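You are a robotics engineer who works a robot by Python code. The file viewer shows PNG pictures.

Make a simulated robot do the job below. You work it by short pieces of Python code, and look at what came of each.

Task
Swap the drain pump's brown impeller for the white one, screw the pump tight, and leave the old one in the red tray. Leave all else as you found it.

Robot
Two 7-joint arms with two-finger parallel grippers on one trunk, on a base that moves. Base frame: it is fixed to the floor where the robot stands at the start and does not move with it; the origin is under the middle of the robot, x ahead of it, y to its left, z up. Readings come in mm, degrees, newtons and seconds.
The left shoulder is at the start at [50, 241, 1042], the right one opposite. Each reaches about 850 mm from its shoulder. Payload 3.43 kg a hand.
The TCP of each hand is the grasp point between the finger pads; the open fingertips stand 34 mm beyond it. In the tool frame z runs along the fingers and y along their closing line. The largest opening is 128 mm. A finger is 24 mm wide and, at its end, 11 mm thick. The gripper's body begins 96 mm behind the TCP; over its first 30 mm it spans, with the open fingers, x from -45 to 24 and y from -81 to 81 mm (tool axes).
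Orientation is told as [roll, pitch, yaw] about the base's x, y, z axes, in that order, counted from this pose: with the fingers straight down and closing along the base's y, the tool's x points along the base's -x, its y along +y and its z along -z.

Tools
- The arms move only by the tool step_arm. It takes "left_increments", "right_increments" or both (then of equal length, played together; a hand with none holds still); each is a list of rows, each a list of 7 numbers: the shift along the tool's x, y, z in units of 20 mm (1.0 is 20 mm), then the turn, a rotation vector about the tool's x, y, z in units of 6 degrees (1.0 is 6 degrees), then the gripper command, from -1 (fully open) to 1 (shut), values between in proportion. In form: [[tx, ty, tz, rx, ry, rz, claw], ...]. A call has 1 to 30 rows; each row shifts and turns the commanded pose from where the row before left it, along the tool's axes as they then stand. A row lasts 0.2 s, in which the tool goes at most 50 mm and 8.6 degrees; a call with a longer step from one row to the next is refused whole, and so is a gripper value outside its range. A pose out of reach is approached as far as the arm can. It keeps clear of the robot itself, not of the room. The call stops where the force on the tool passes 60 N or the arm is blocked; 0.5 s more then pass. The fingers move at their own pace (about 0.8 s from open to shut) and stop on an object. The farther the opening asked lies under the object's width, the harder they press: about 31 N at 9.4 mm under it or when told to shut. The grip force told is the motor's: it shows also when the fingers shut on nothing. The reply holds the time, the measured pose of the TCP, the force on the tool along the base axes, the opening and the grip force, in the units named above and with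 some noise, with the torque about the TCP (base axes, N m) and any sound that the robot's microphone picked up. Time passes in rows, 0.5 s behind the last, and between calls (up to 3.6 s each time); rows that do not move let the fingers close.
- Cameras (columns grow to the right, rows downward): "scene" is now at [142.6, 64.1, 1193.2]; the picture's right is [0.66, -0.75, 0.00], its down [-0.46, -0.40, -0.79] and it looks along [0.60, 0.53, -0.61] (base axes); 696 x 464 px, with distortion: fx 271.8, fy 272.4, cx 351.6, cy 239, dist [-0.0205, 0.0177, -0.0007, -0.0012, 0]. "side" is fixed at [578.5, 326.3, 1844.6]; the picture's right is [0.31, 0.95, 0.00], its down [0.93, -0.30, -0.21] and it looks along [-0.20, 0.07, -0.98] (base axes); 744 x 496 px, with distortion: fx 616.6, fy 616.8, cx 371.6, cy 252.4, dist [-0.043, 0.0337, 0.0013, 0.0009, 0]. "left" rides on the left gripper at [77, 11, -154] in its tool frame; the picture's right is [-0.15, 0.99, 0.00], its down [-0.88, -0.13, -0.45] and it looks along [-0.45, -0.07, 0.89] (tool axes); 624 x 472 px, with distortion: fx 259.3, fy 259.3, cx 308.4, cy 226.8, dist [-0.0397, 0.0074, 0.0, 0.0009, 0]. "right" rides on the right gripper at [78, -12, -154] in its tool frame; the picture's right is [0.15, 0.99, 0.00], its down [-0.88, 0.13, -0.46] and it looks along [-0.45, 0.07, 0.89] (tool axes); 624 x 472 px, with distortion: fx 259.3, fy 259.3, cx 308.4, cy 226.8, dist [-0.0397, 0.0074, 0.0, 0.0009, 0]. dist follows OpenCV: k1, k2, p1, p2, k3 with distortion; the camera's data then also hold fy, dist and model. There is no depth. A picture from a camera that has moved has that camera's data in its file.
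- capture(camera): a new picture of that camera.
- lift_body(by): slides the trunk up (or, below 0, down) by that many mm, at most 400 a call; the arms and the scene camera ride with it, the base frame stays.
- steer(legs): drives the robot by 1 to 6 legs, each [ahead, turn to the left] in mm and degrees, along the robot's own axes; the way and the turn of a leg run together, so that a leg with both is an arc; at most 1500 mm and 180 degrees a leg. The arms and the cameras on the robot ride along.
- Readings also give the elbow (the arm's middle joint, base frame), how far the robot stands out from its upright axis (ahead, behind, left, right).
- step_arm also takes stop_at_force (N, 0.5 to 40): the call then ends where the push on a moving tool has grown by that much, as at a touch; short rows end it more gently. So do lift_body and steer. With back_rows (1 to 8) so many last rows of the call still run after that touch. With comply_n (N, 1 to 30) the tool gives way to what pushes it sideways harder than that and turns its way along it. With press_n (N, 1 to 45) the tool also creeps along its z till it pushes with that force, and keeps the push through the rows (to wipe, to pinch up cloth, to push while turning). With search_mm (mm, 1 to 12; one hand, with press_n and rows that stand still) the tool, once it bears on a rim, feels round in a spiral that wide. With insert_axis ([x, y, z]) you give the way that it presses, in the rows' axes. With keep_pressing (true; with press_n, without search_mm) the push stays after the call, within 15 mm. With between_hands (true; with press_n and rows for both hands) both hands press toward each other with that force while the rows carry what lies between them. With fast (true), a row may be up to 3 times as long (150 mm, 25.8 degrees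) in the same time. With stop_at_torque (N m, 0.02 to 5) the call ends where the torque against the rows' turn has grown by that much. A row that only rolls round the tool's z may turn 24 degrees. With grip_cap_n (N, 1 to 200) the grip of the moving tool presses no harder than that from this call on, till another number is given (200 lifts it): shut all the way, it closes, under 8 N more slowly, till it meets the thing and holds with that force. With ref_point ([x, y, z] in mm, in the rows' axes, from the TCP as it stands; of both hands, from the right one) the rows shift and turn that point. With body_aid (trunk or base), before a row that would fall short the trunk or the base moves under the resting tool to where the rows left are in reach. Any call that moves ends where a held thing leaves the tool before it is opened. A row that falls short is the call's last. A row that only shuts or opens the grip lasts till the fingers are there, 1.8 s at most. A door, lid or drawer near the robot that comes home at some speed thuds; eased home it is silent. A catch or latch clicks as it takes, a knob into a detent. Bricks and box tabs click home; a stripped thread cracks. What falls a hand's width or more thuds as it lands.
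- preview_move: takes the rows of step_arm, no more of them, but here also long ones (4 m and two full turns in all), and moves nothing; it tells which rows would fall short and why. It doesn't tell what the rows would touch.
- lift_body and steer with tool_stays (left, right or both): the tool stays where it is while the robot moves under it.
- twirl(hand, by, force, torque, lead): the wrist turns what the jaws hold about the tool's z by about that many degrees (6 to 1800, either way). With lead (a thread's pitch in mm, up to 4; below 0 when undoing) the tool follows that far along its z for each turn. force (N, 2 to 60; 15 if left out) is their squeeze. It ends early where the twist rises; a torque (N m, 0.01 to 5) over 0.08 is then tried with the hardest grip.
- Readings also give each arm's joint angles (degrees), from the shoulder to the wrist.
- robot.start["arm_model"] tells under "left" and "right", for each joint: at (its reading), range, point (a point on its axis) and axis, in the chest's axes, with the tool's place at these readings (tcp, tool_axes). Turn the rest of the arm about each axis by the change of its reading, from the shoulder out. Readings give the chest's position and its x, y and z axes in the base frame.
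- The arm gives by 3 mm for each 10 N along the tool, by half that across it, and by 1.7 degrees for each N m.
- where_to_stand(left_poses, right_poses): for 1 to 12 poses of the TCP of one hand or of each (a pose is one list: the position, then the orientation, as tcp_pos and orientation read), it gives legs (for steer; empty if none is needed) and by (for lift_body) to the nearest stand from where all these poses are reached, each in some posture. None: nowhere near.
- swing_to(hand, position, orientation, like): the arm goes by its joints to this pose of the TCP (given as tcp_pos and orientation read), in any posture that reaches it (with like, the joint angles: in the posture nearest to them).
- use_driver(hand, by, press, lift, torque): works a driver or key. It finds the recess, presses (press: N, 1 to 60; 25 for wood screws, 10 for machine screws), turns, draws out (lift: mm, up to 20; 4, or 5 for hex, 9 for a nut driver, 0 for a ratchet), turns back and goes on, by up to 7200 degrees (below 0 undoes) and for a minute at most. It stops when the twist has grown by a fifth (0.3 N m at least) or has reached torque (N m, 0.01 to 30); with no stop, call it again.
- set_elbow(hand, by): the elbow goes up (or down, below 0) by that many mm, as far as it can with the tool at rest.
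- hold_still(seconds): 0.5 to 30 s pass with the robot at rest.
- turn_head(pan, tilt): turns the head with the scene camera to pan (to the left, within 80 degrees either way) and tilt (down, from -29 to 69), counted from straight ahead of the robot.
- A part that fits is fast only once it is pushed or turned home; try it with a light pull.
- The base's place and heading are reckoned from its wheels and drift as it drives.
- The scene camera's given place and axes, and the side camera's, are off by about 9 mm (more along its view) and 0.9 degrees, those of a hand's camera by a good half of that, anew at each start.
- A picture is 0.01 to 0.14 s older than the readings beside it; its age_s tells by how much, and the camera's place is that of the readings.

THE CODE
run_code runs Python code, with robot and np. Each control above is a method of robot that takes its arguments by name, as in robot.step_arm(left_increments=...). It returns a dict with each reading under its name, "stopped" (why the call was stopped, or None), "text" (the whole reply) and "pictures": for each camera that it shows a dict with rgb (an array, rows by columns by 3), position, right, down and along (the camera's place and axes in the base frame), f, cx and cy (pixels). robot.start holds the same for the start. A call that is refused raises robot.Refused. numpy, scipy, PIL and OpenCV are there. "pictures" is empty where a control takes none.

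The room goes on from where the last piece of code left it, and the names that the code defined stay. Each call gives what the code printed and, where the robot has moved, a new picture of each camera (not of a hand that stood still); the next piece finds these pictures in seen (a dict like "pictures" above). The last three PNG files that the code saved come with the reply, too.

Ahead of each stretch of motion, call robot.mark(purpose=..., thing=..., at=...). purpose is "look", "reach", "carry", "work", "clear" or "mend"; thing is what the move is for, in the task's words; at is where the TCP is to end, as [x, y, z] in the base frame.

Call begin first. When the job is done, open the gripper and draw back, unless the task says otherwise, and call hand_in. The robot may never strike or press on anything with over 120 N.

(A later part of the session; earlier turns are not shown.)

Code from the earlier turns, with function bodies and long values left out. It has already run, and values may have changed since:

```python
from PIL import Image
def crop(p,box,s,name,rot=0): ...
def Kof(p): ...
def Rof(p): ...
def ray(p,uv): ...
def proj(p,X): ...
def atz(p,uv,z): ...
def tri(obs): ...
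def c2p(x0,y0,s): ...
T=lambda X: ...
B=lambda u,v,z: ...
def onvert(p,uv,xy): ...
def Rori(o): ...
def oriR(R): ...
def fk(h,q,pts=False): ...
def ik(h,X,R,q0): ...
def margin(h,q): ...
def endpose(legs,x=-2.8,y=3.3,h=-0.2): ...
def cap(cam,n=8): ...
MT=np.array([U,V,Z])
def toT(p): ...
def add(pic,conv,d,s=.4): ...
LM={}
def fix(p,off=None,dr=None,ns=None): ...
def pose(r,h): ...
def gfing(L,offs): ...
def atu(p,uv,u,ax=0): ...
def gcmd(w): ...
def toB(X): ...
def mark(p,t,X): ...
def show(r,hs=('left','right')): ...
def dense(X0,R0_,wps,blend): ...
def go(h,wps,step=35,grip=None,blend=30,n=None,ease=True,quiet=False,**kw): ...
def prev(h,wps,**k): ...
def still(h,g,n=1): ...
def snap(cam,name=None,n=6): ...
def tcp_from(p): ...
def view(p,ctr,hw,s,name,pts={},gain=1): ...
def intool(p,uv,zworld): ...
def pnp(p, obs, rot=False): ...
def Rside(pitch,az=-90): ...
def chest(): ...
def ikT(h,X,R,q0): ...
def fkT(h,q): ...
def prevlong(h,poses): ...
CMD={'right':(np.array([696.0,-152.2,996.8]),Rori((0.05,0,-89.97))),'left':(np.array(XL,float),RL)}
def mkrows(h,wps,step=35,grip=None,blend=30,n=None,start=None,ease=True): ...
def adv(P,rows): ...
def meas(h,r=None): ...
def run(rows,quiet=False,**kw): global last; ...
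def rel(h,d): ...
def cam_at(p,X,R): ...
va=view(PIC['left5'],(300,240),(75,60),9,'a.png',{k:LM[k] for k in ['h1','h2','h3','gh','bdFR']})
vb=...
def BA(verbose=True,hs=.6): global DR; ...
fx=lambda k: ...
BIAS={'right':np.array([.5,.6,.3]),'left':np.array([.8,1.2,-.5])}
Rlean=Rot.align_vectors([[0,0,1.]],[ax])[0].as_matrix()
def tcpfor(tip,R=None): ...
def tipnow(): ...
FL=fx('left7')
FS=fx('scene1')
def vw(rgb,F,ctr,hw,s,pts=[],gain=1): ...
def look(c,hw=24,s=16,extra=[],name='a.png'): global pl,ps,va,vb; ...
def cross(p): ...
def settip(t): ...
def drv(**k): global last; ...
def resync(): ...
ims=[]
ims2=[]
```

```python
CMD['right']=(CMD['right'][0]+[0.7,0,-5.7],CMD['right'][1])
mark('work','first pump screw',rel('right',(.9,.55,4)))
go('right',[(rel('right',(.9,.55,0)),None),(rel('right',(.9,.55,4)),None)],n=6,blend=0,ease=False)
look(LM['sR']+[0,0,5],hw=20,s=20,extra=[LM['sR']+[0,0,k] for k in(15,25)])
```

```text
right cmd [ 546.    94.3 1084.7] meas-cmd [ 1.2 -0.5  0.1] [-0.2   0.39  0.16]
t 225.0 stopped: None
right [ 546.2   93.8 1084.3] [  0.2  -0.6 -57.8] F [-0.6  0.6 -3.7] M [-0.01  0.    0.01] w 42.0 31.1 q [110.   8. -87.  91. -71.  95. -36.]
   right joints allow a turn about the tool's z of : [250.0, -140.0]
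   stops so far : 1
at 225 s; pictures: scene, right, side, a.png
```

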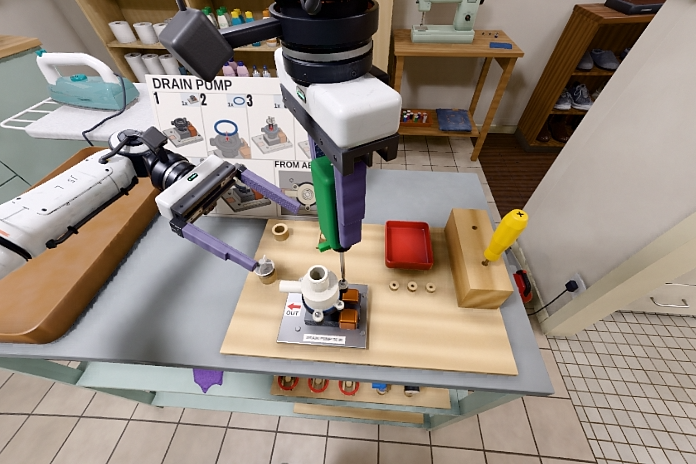

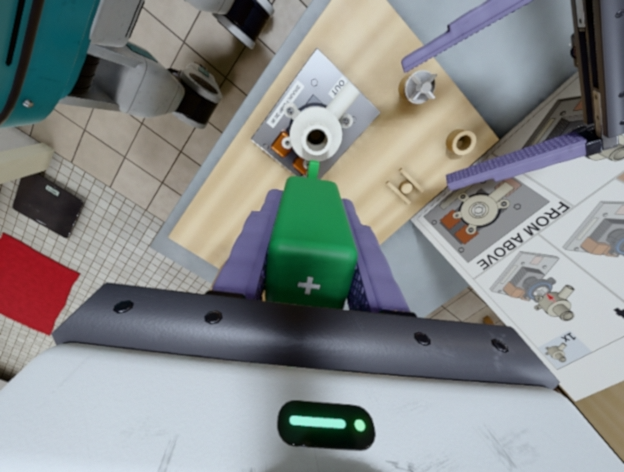

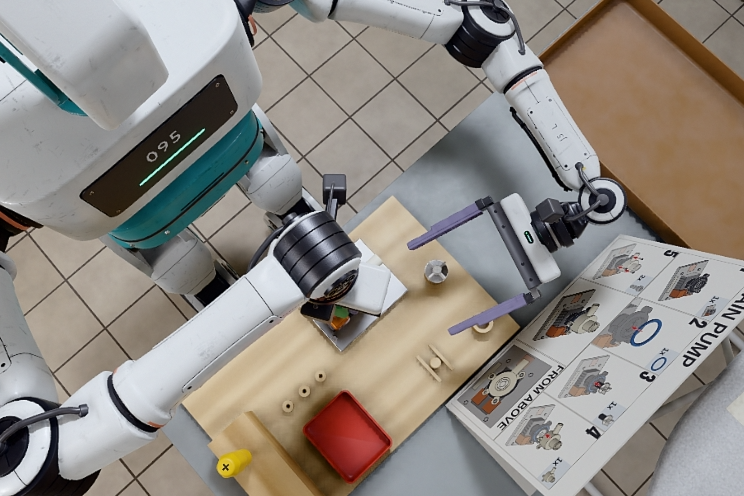

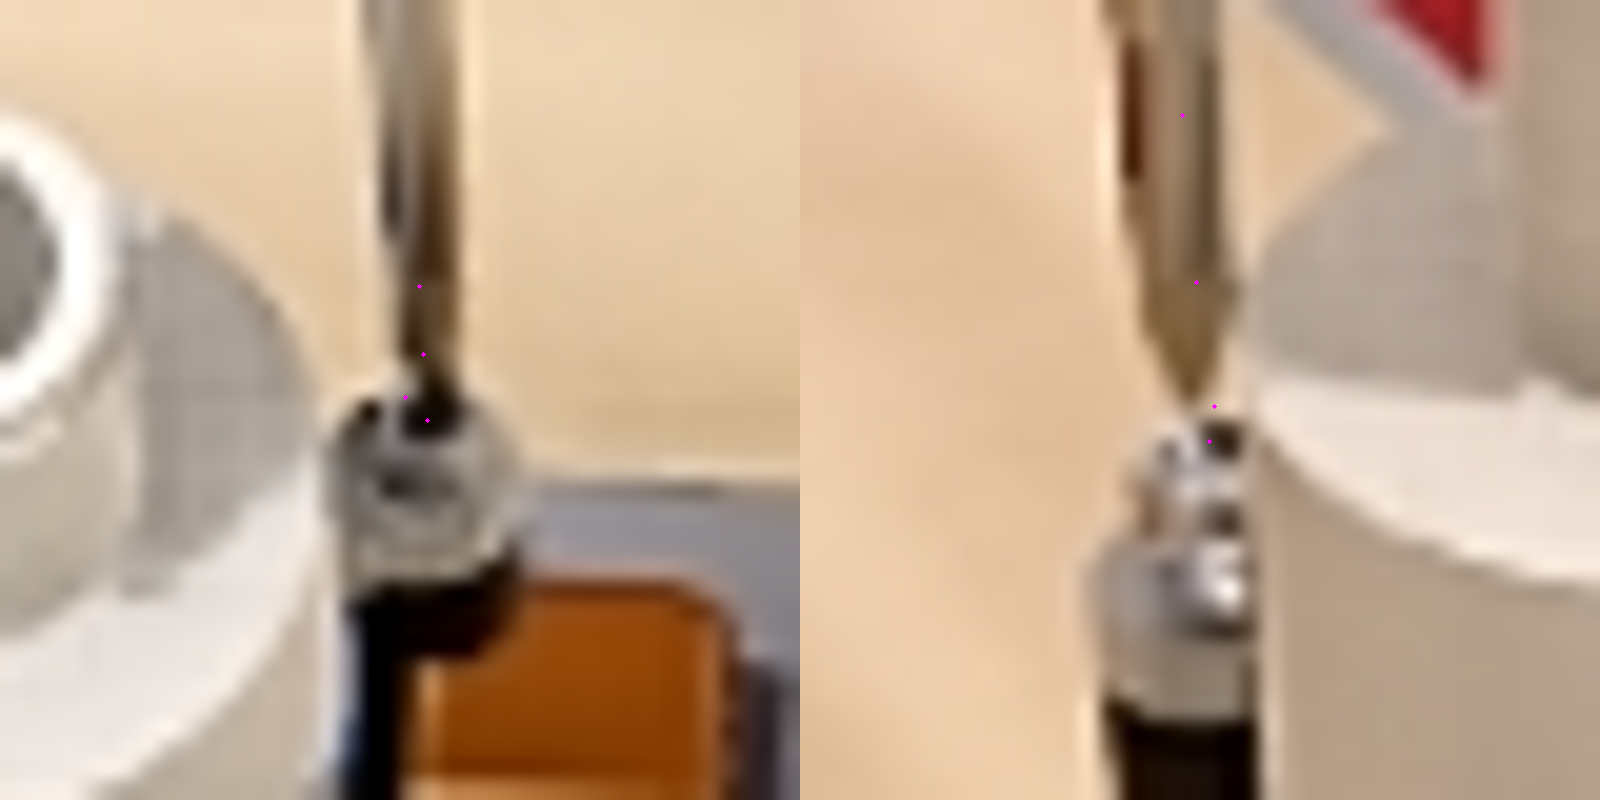

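```python
t,e=tri([(FS,np.array(va(436,392))),(FL,np.array(vb(1191,408)))]); print(t,e,tipnow())
m=meas('right'); CMD['right']=(CMD['right'][0],m[1]); settip([548.7,93.9,921.6])
RW=Rori((0,0,-58))@Rlean
PC=LM['inlet'].copy()
def ring(a,rad,z): return np.array([PC[0]+rad*np.cos(np.radians(a)),PC[1]+rad*np.sin(np.radians(a)),z])
hov=tcpfor(LM['sF']+[0,0,6])
mark('reach','second pump screw',hov)
go('right',[(tcpfor(ring(-62,41,931)),RW),(tcpfor(ring(-100,47,933)),RW),(tcpfor(ring(-142,47,933)),RW),(tcpfor(LM['sF']+[-1,0,16]),RW),(hov,RW)],n=12,blend=10)
look(LM['sF'],hw=20,s=20,extra=[LM['sF']+[0,0,k] for k in(15,25)])
```

```text
[548.88  93.99 921.75] [array([-0.1,  0.1]), array([-0.2, -0.1])] [548.05  96.21 922.53]
right cmd [ 491.4  125.8 1082.6] meas-cmd [-1.   2.8  0.2] [-0.17 -0.01  0.22]
t 227.6 stopped: None
right [ 490.2  128.8 1083. ] [ -0.2  -0.5 -57.8] F [ 1.  -0.  -3.1] M [ 0.04 -0.02  0.  ] w 42.0 31.0 q [111.   2. -86.  95. -68.  94. -26.]
   right joints allow a turn about the tool's z of : [240.0, -150.0]
   stops so far : 1
at 228 s; pictures: scene, right, side, a.png
```

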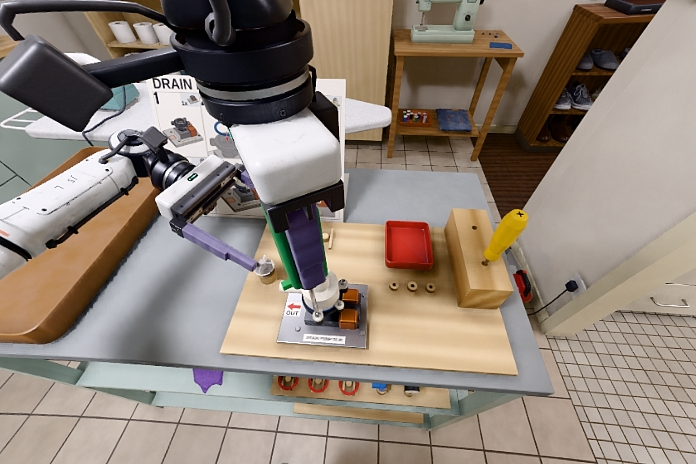

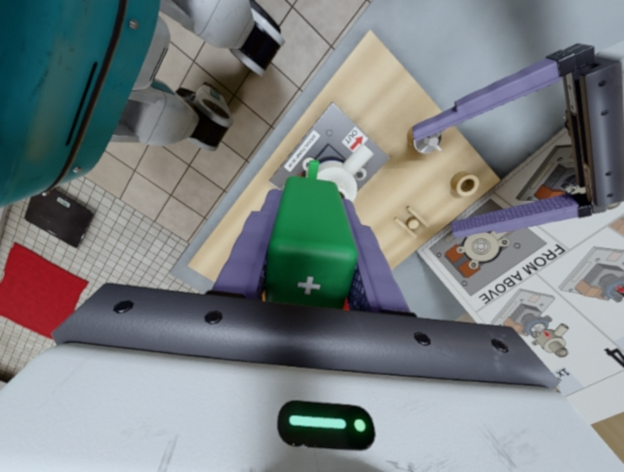

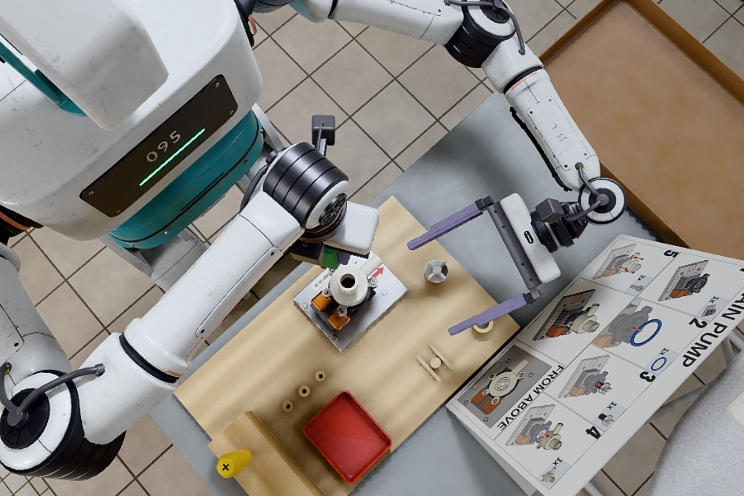

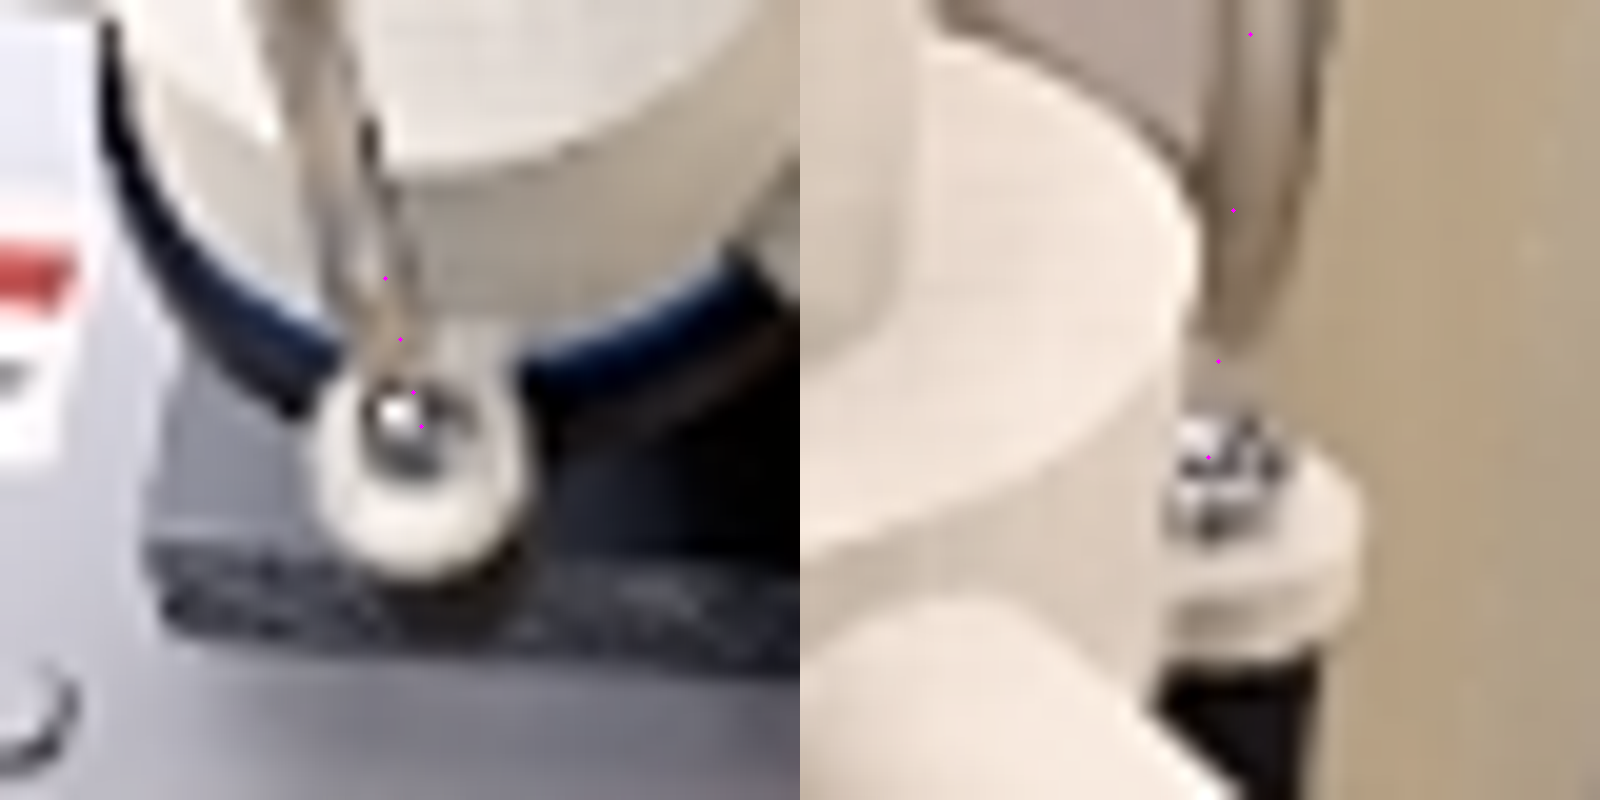

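```python
def vline(uvs,uvl):
    A=[];b=[]
    for F,uv in((FS,uvs),(FL,uvl)):
        o,d=ray(F,uv); n=np.array([-d[1],d[0]]); n/=np.linalg.norm(n); A.append(n); b.append(n@o[:2])
    return np.linalg.solve(A,b)
sh=vline(va(368,278),vb(1255,210)); sc_=vline(va(417,425),vb(1224,462)); print(sh,sc_,sc_-sh)
d=sc_-sh
mark('reach','second pump screw',rel('right',(d[0],d[1],-8)))
go('right',[(rel('right',(d[0],d[1],-3)),None),(rel('right',(d[0],d[1],-8)),None)],n=5,blend=0,ease=False)
look(LM['sF'],hw=20,s=20,extra=[LM['sF']+[0,0,k] for k in(15,25)])
```

```text
[490.4 128.4] [489.91 127.23] [-0.49 -1.17]
right cmd [ 490.9  124.6 1074.6] meas-cmd [-0.9  2.7  1.3] [ 0.22 -0.18  0.27]
t 229.0 stopped: None
right [ 489.5  127.6 1076. ] [  0.2  -0.3 -57.7] F [-0.1  1.5 -2.2] M [ 0.17 -0.06  0.02] w 42.0 31.2 q [111.   3. -86.  96. -69.  93. -26.]
   right joints allow a turn about the tool's z of : [240.0, -150.0]
   stops so far : 1
at 229 s; pictures: scene, right, side, a.png
```

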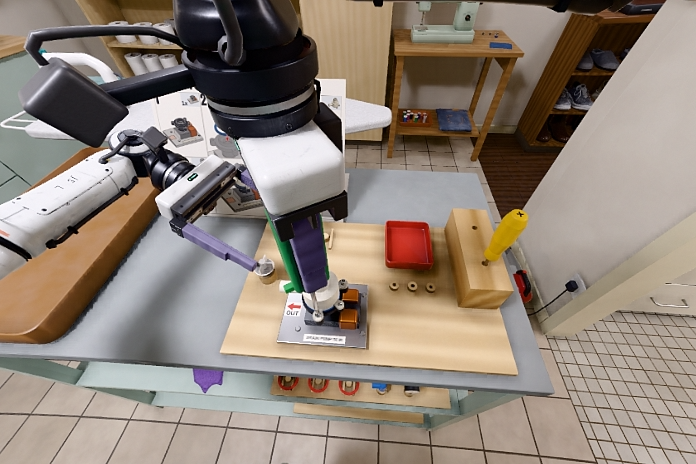

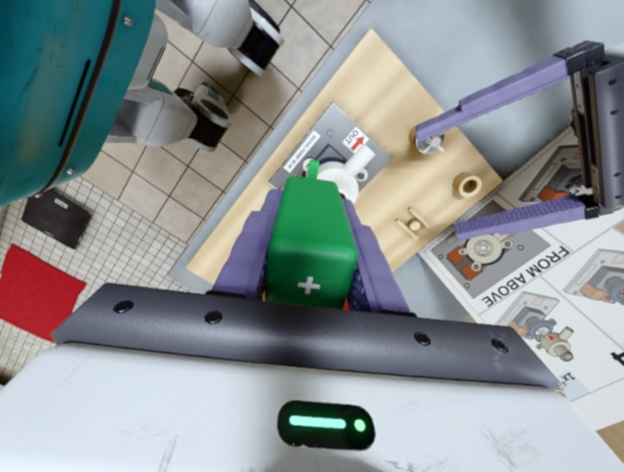

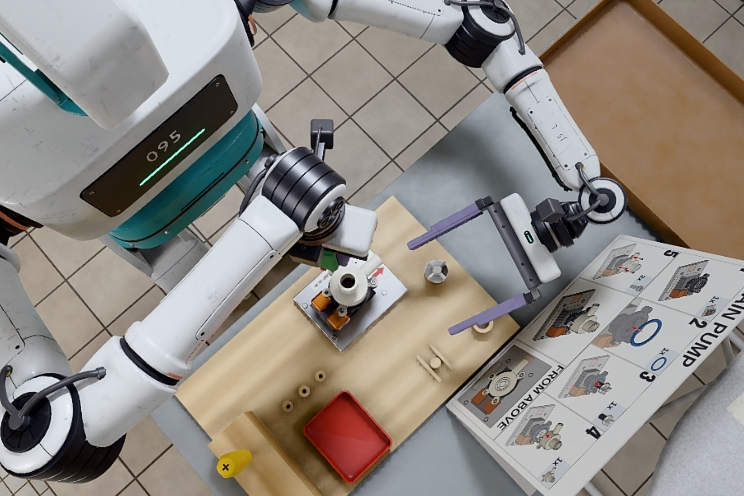

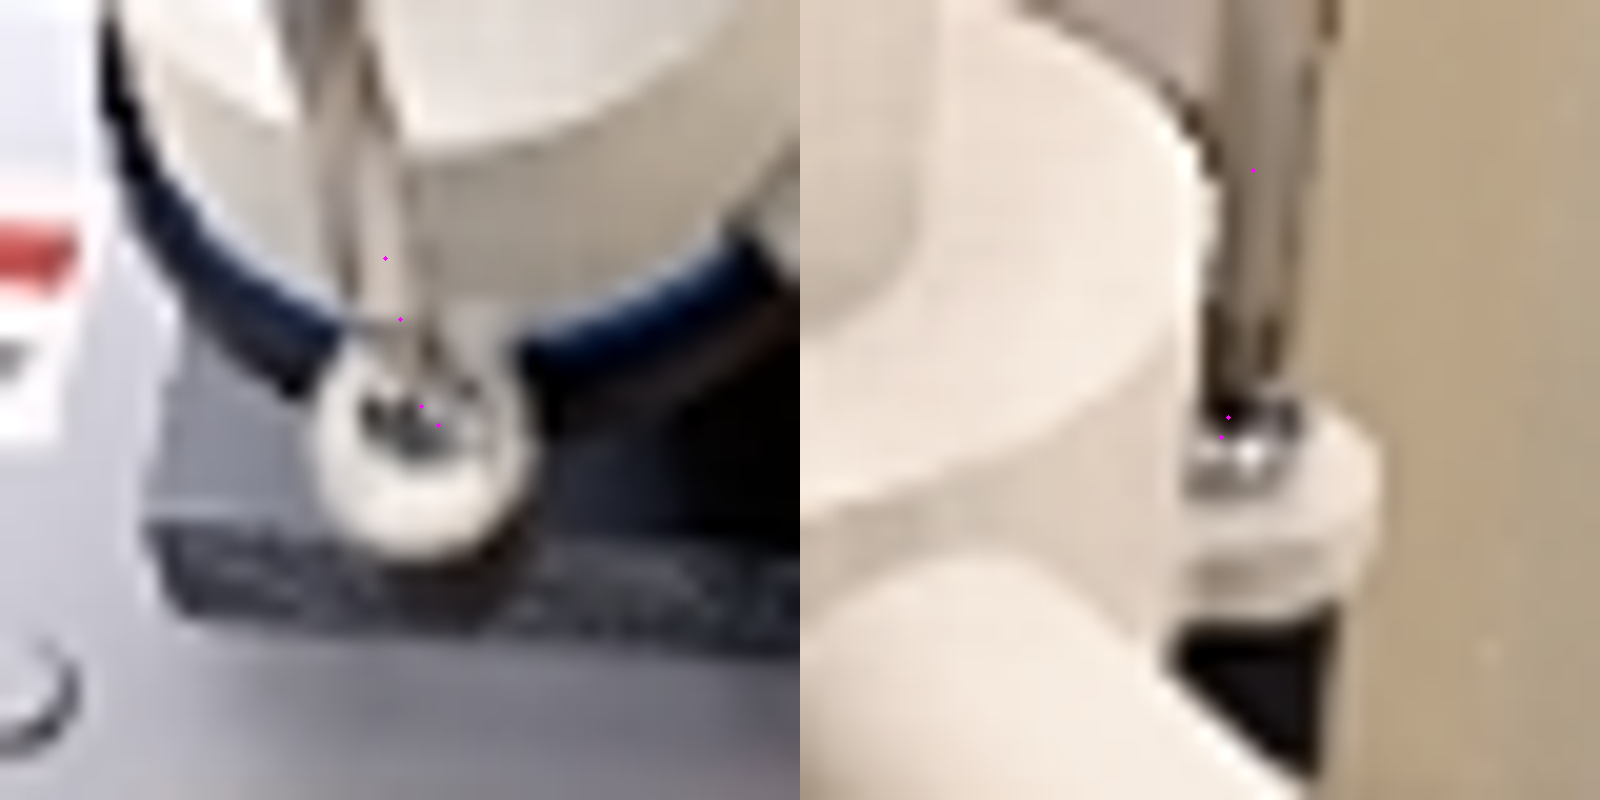

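```python
mark('work','second pump screw',rel('right',(.35,.9,4)))
rows=mkrows('right',[(rel('right',(.35,.9,0)),None)],n=1)+still('right',1.,24)
C0=adv(CMD['right'],rows)
r=run({'right':rows},press_n=16); print(meas('right')[0])
CMD['right']=C0
look(LM['sF'],hw=20,s=20,extra=[LM['sF']+[0,0,k] for k in(5,25)])
```

```text
t 234.2 stopped: None
right [ 488.7  127.5 1077.6] [  0.3  -0.4 -58. ] F [ 0.1 -0.2 13.4] M [-0.05 -0.01 -0.02] w 42.0 31.0 q [111.   3. -86.  96. -69.  93. -26.]
   left_mean force : [-0.15, -0.12, 0.01]
   right_mean force : [0.38, -0.44, 13.45]
   right joints allow a turn about the tool's z of : [240.0, -150.0]
   stops so far : 1
[ 489.25  127.34 1077.9 ]
at 235 s; pictures: scene, side, a.png
```

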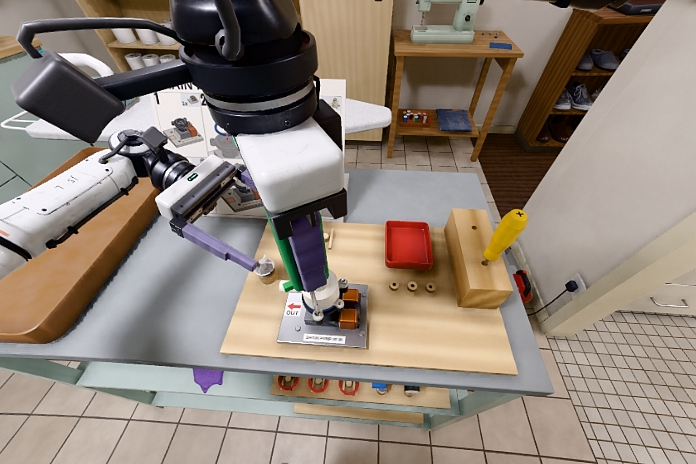

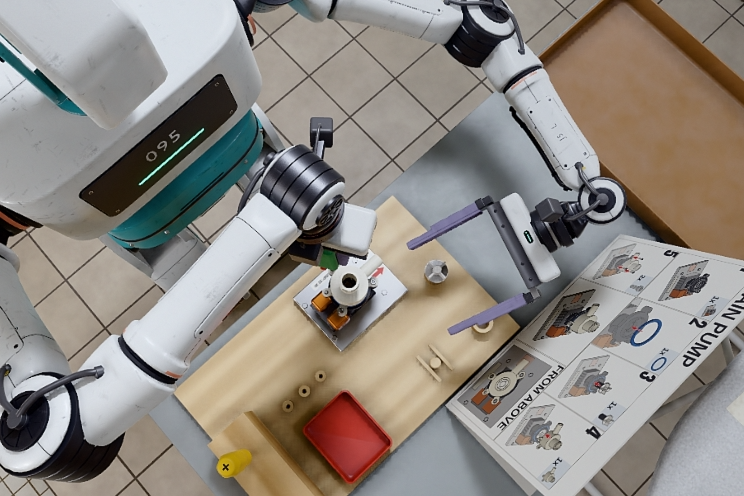

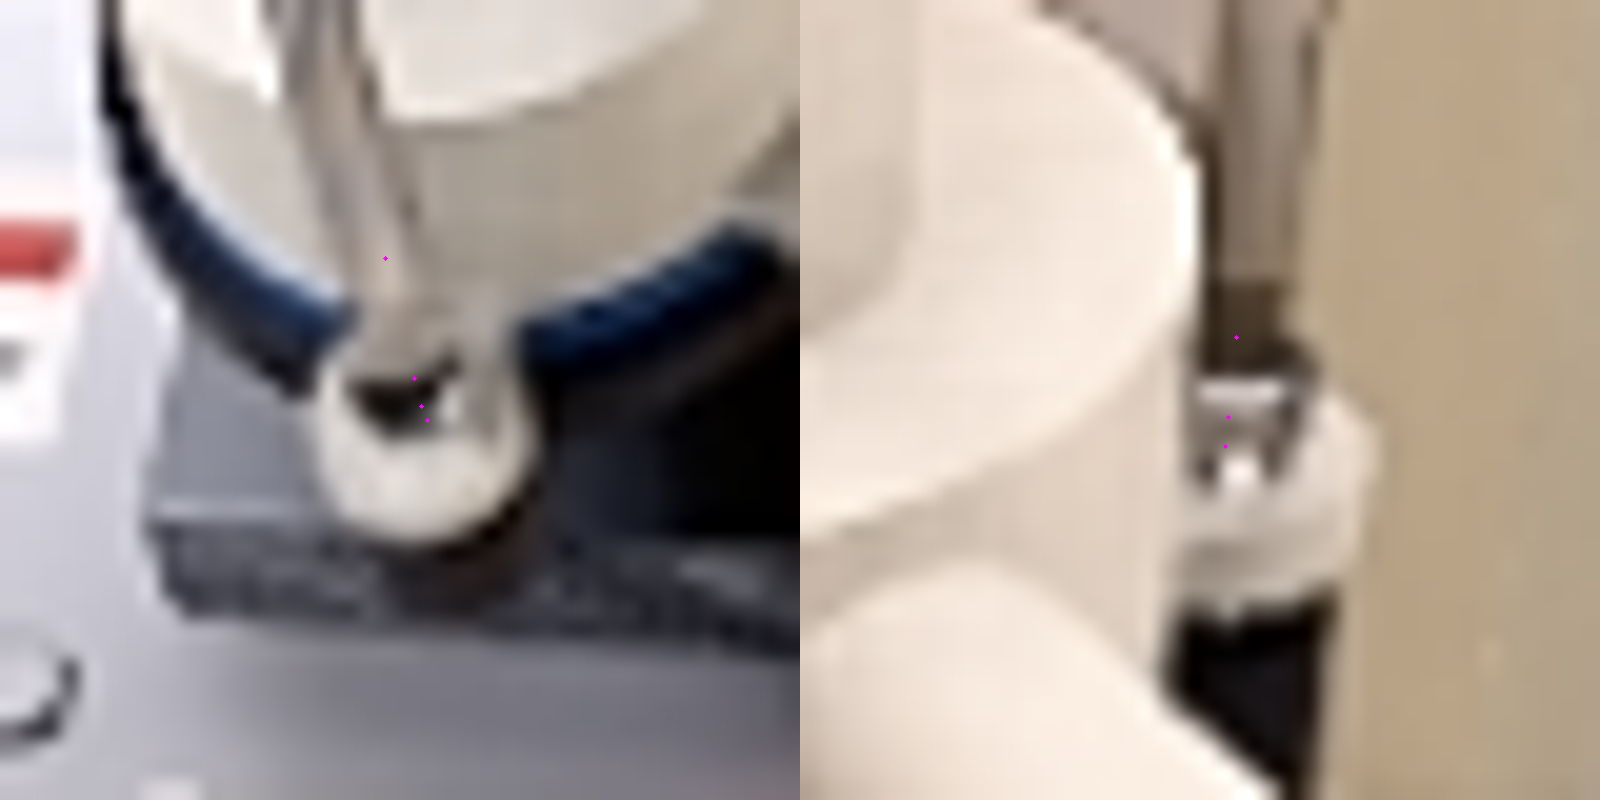

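```python
r=robot.hold_still(seconds=0.5); last=r; show(r,['right'])
Fz=r['right_mean force'][2]
if abs(Fz-13.4)<1.0:
    CMD['right']=(np.r_[CMD['right'][0][:2],1077.7-7.3],CMD['right'][1])
    mark('clear','second pump screw',rel('right',(-1.5,0,14)))
    go('right',[(rel('right',(0,0,7)),None),(rel('right',(-1.5,0,10)),None),(rel('right',(-1.5,0,14.5)),None)],n=6,blend=0,ease=False)
look(LM['sF'],hw=20,s=20,extra=[LM['sF']+[0,0,k] for k in(5,25)])
```

```text
t 238.6 stopped: None
right [ 488.8  127.5 1077.5] [  0.3  -0.4 -58. ] F [ 0.1 -0.7 12.2] M [-0.01 -0.03 -0.02] w 42.0 31.1 q [111.   3. -86.  96. -69.  93. -26.]
   left_mean force : [0.11, 0.46, -0.16]
   right_mean force : [-0.01, 0.07, 13.39]
   stops so far : 1
right cmd [ 489.7  125.5 1084.9] meas-cmd [-0.6  1.7  1.3] [ 0.   -0.27  0.05]
t 240.3 stopped: None
right [ 488.4  127.5 1087. ] [  0.2  -0.6 -58. ] F [-0.4 -0.6 -2.4] M [ 0.01  0.03 -0.03] w 42.0 31.2 q [112.   3. -85.  96. -68.  94. -26.]
   right joints allow a turn about the tool's z of : [240.0, -150.0]
   stops so far : 1
at 240 s; pictures: scene, right, side, a.png
```

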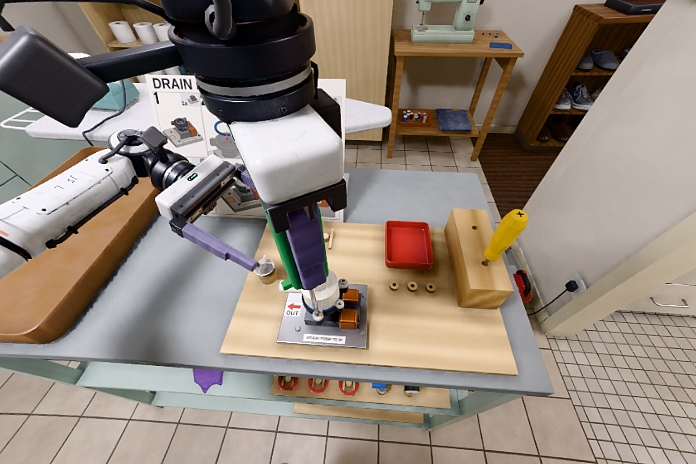

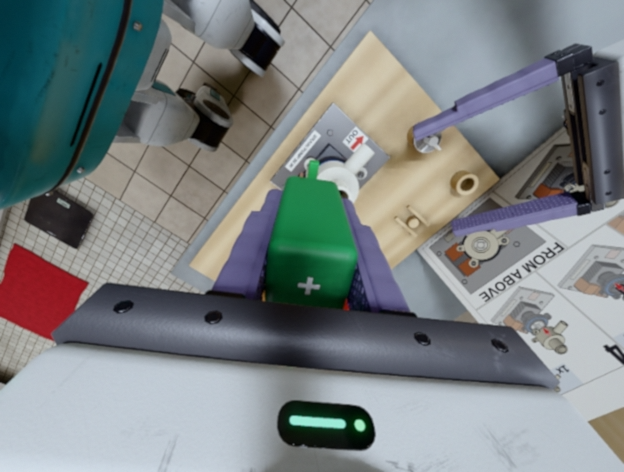

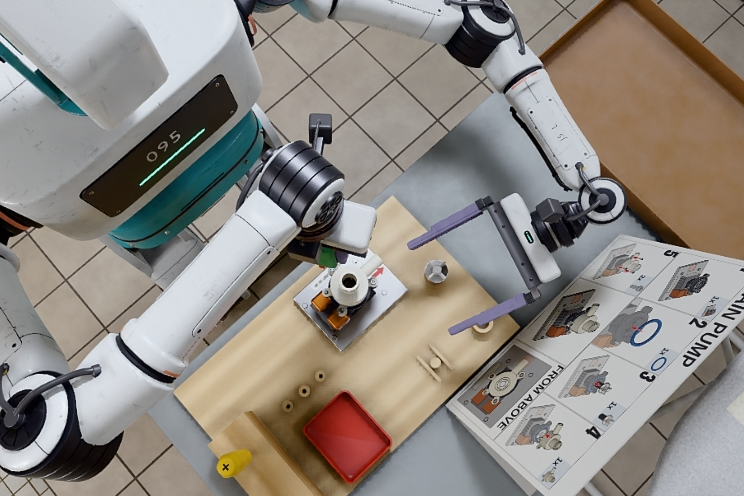

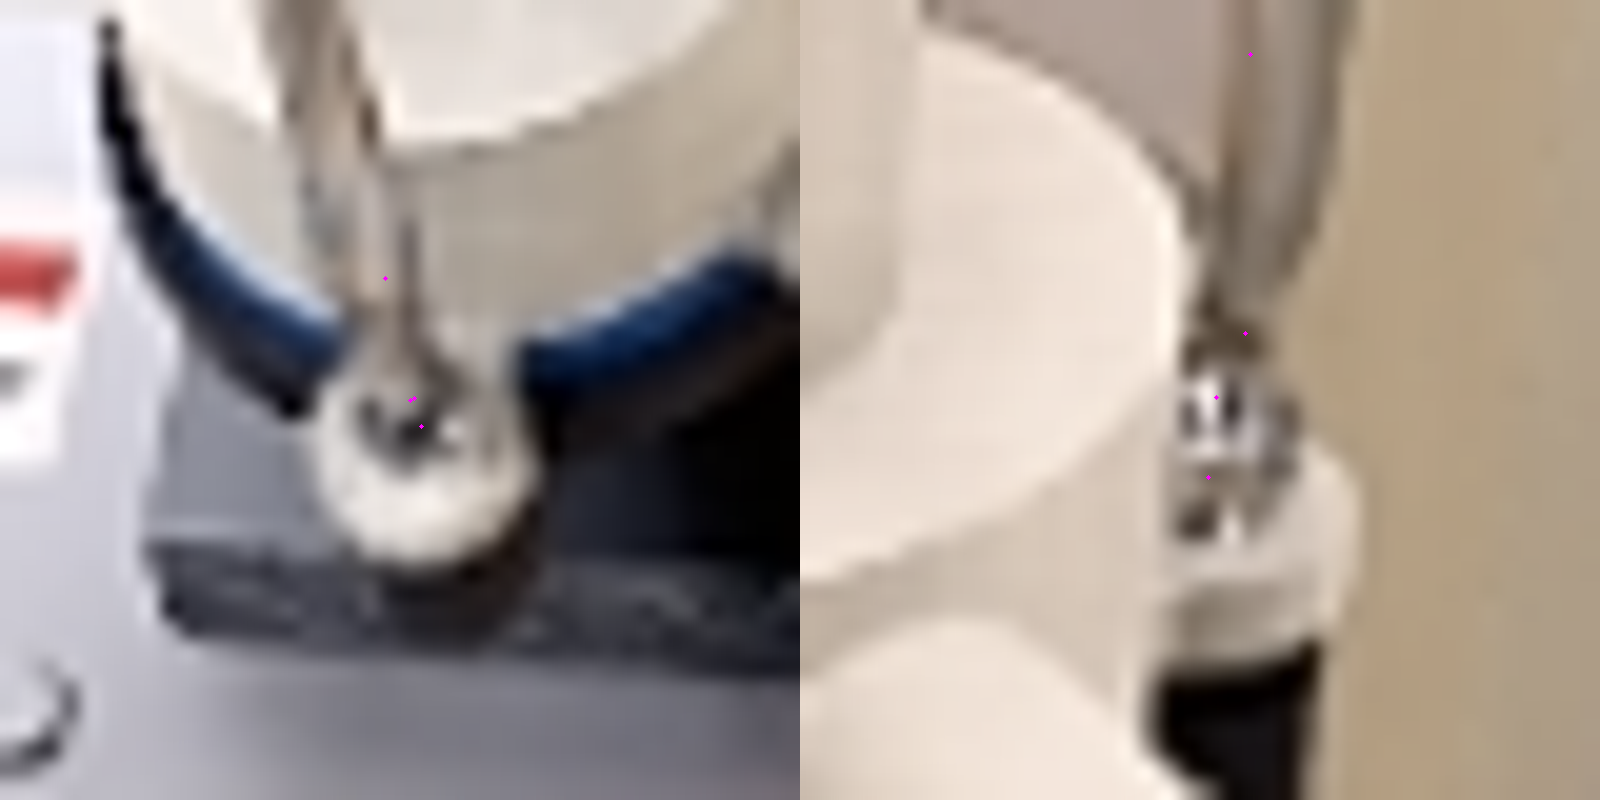

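```python
CMD['right']=(CMD['right'][0]+[0,0,1.0],CMD['right'][1])
hov=tcpfor(LM['sB']+[0,0,6])
mark('reach','third pump screw',hov)
go('right',[(tcpfor(ring(175,43,950)),RW),(tcpfor(ring(135,46,958)),RW),(tcpfor(ring(90,46,958)),RW),(tcpfor(LM['sB']+[0,0,38]),RW),(hov,RW)],n=14,blend=12)
look(LM['sB'],hw=24,s=16,extra=[LM['sB']+[0,0,k] for k in(25,45)])
```

```text
right cmd [ 548.   158.4 1082.7] meas-cmd [-1.   3.   0.9] [-0.02 -0.2   0.05]
t 243.5 stopped: None
right [ 546.7  161.2 1084.1] [  0.1  -0.6 -58. ] F [ 0.3  0.2 -3.7] M [-0.02 -0.    0.03] w 42.0 31.2 q [110.  -4. -87.  78. -72.  96. -37.]
   right joints allow a turn about the tool's z of : [230.0, -130.0]
   stops so far : 1
at 243 s; pictures: scene, right, side, a.png
```

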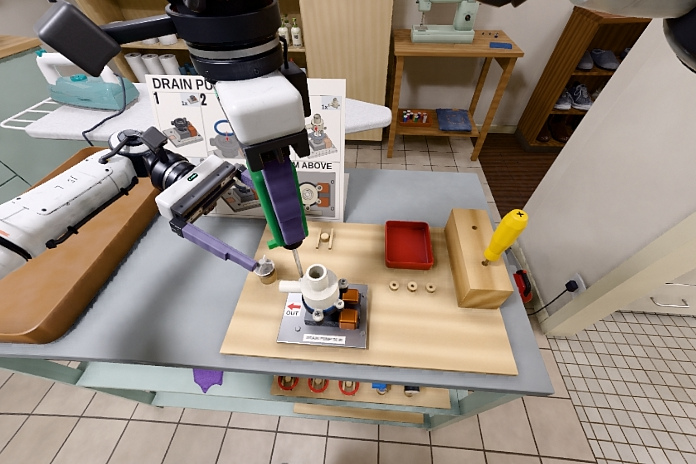

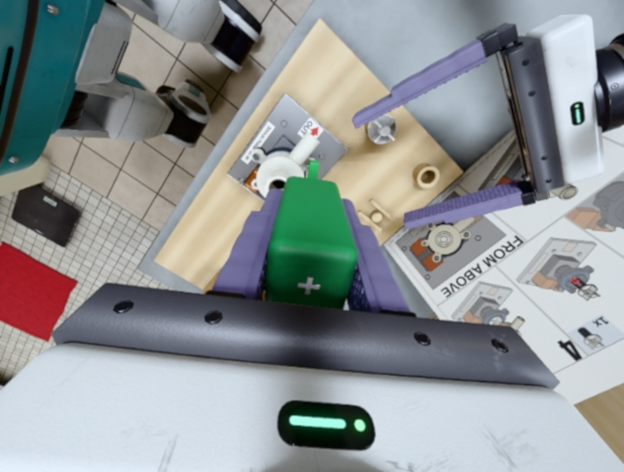

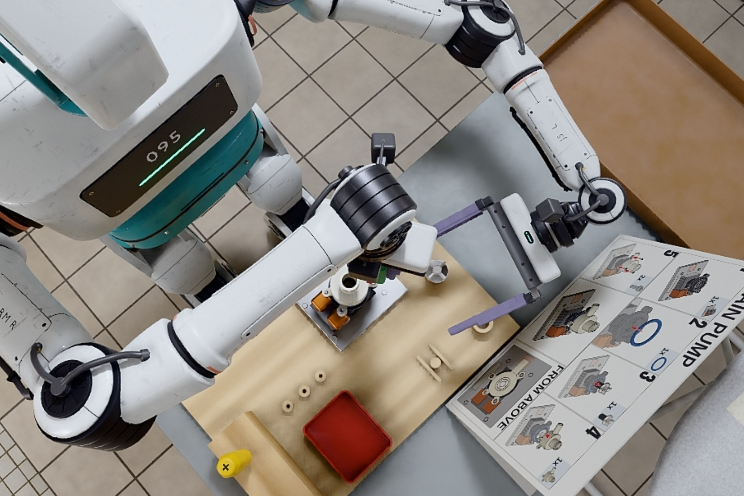

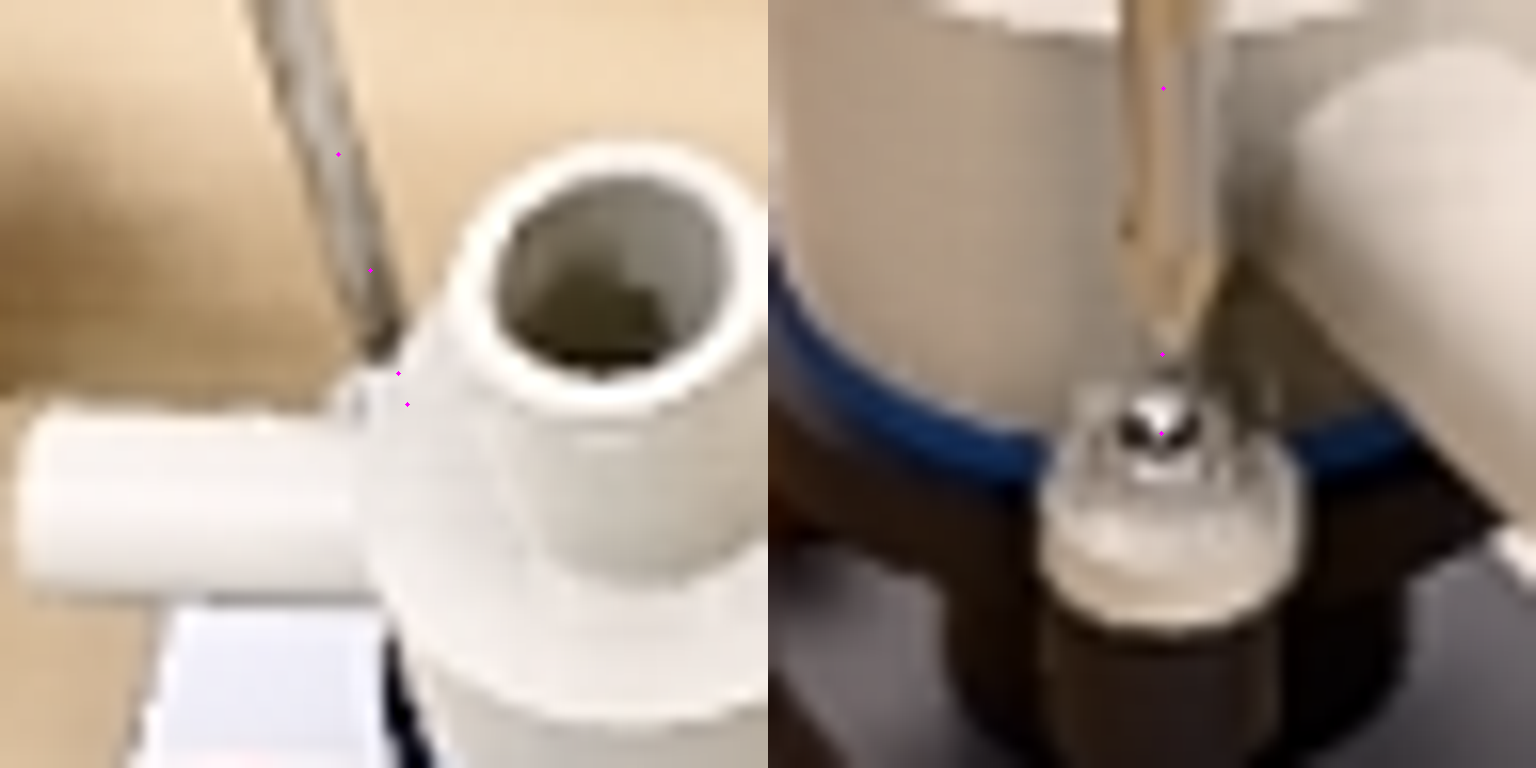

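```python
def side_load():
    M=MT@np.array(last['right_ft_torque']); return np.array([-M[1],M[0]])/.162
mark('work','third pump screw',rel('right',(.35,-.15,-4)))
go('right',[(rel('right',(.35,-.15,-3)),None),(rel('right',(.35,-.15,-8)),None)],n=4,blend=0,ease=False)
sl=side_load(); print(sl)
look(LM['sB'],hw=24,s=16,extra=[LM['sB']+[0,0,k] for k in(25,45)],name='b.png')
if np.linalg.norm(sl)<1.6:
    rows=mkrows('right',[(rel('right',(.6*sl[0],.6*sl[1],0)),None)],n=1)+still('right',1.,22)
    C0=adv(CMD['right'],rows)
    r=run({'right':rows},press_n=16); print(meas('right')[0]); CMD['right']=C0
    look(LM['sB'],hw=24,s=16,extra=[LM['sB']+[0,0,k] for k in(5,25,45)])
```

```text
right cmd [ 548.3  158.3 1074.7] meas-cmd [-1.7  2.   1.2] [ 0.02 -0.34  0.02]
t 244.7 stopped: None
right [ 546.5  160.2 1076.9] [  0.3  -0.6 -58. ] F [ 1.  -0.4 -2.1] M [ 0.   -0.07  0.01] w 42.0 31.1 q [109.  -4. -88.  79. -72.  95. -36.]
   right joints allow a turn about the tool's z of : [230.0, -130.0]
   stops so far : 1
[0.41 0.01]
t 249.5 stopped: None
right [ 546.7  161.1 1079.4] [  0.6  -0.2 -58. ] F [-0.1  1.  12.7] M [0.02 0.05 0.01] w 42.0 31.0 q [109.  -4. -87.  79. -72.  95. -36.]
   left_mean force : [-0.04, 0.05, 0.02]
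   right_mean force : [0.25, -0.55, 13.46]
   right joints allow a turn about the tool's z of : [230.0, -130.0]
   stops so far : 1
[ 546.82  160.03 1079.03]
at 250 s; pictures: scene, right, side, b.png, a.png
```

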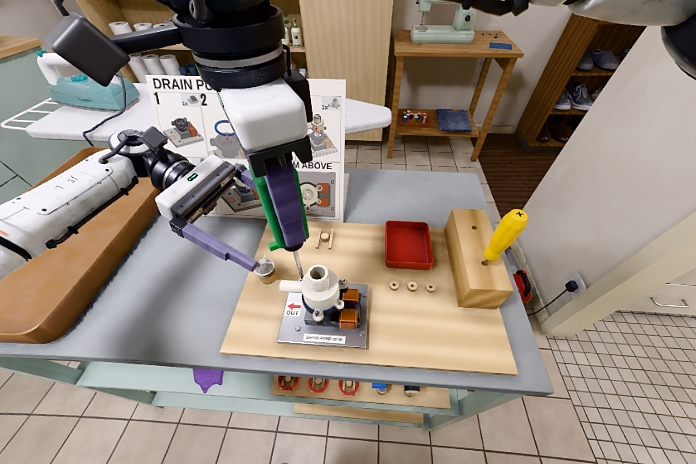

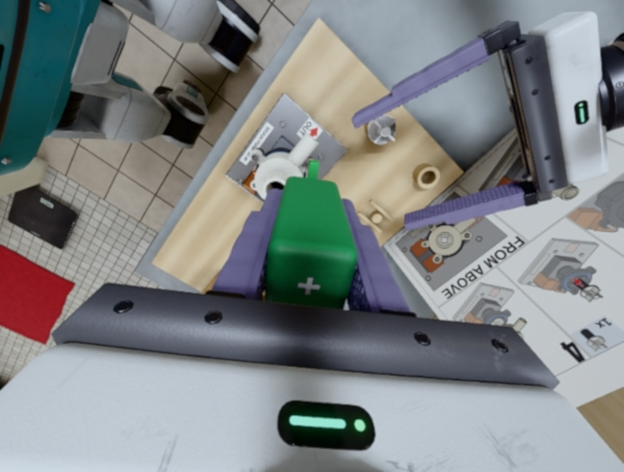

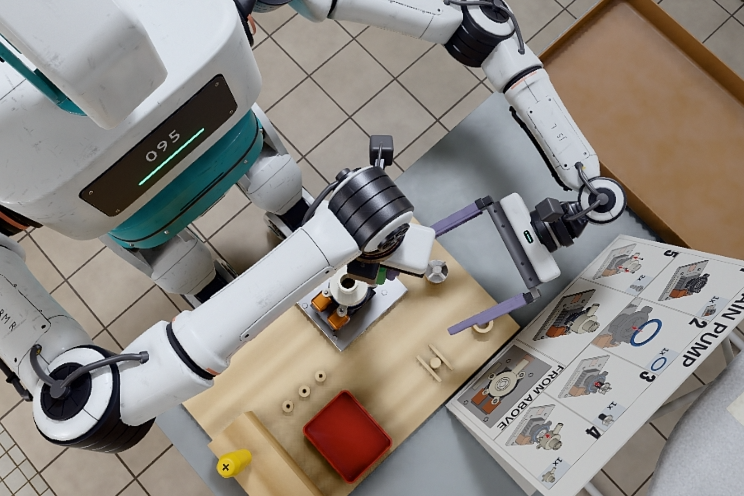

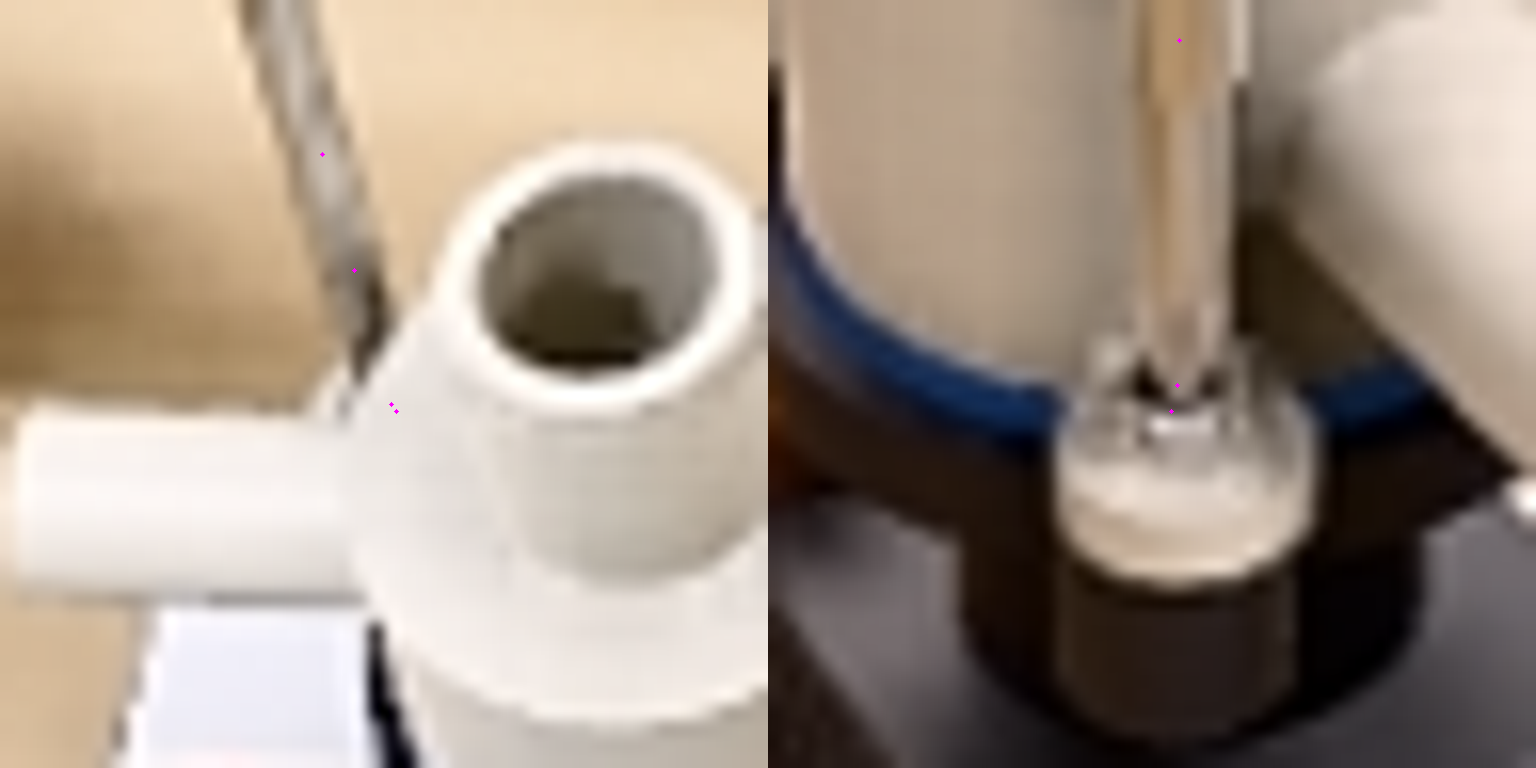

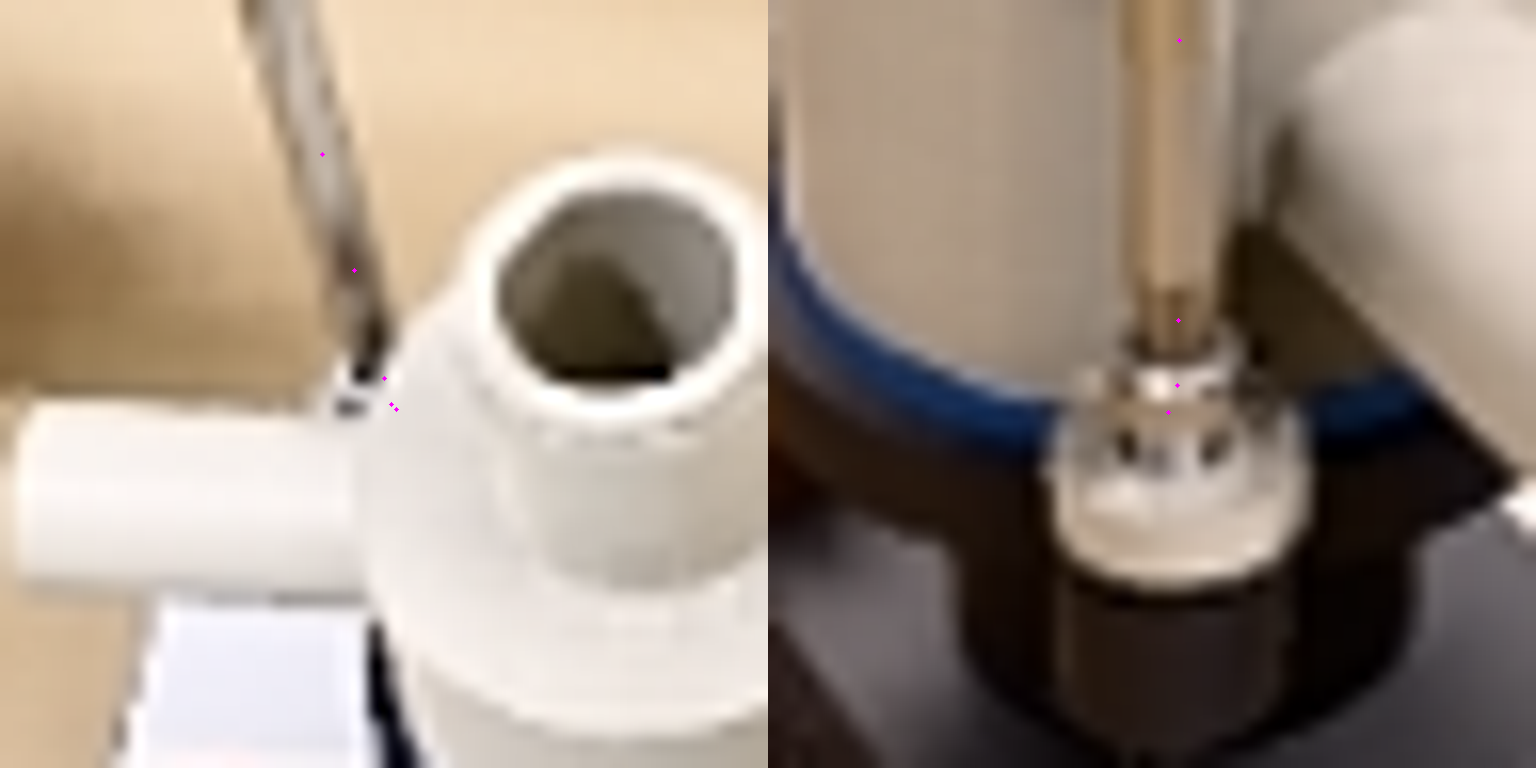

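```python
r=robot.hold_still(seconds=0.5); last=r; show(r,['right'])
Fz=r['right_mean force'][2]
SEAT={'sB':CMD['right'][0].copy()}
if abs(Fz-13.46)<1.0:
    CMD['right']=(np.r_[CMD['right'][0][:2],1079.2-7.0],CMD['right'][1])
    mark('clear','third pump screw',rel('right',(.8,1.3,14)))
    go('right',[(rel('right',(0,0,7)),None),(rel('right',(.8,1.3,10)),None),(rel('right',(.8,1.3,14.5)),None)],n=6,blend=0,ease=False)
look(LM['sB'],hw=24,s=16)
```

```text
t 253.9 stopped: None
right [ 546.6  161.5 1079.4] [  0.5  -0.2 -58. ] F [-0.1  0.  13.3] M [-0.06  0.06 -0.01] w 42.0 31.2 q [109.  -4. -87.  79. -72.  95. -37.]
   left_mean force : [-0.25, 0.06, 0.0]
   right_mean force : [0.42, -0.66, 13.38]
   stops so far : 1
right cmd [ 549.4  159.6 1086.7] meas-cmd [-0.8  2.9 -0.6] [ 0.04 -0.19  0.12]
t 255.5 stopped: None
right [ 548.5  162.3 1086.7] [  0.1  -0.5 -57.9] F [ 0.2  0.  -2.6] M [ 0.   -0.02  0.02] w 42.0 30.9 q [110.  -4. -87.  77. -72.  96. -37.]
   right joints allow a turn about the tool's z of : [230.0, -130.0]
   stops so far : 1
at 255 s; pictures: scene, right, side, a.png
```

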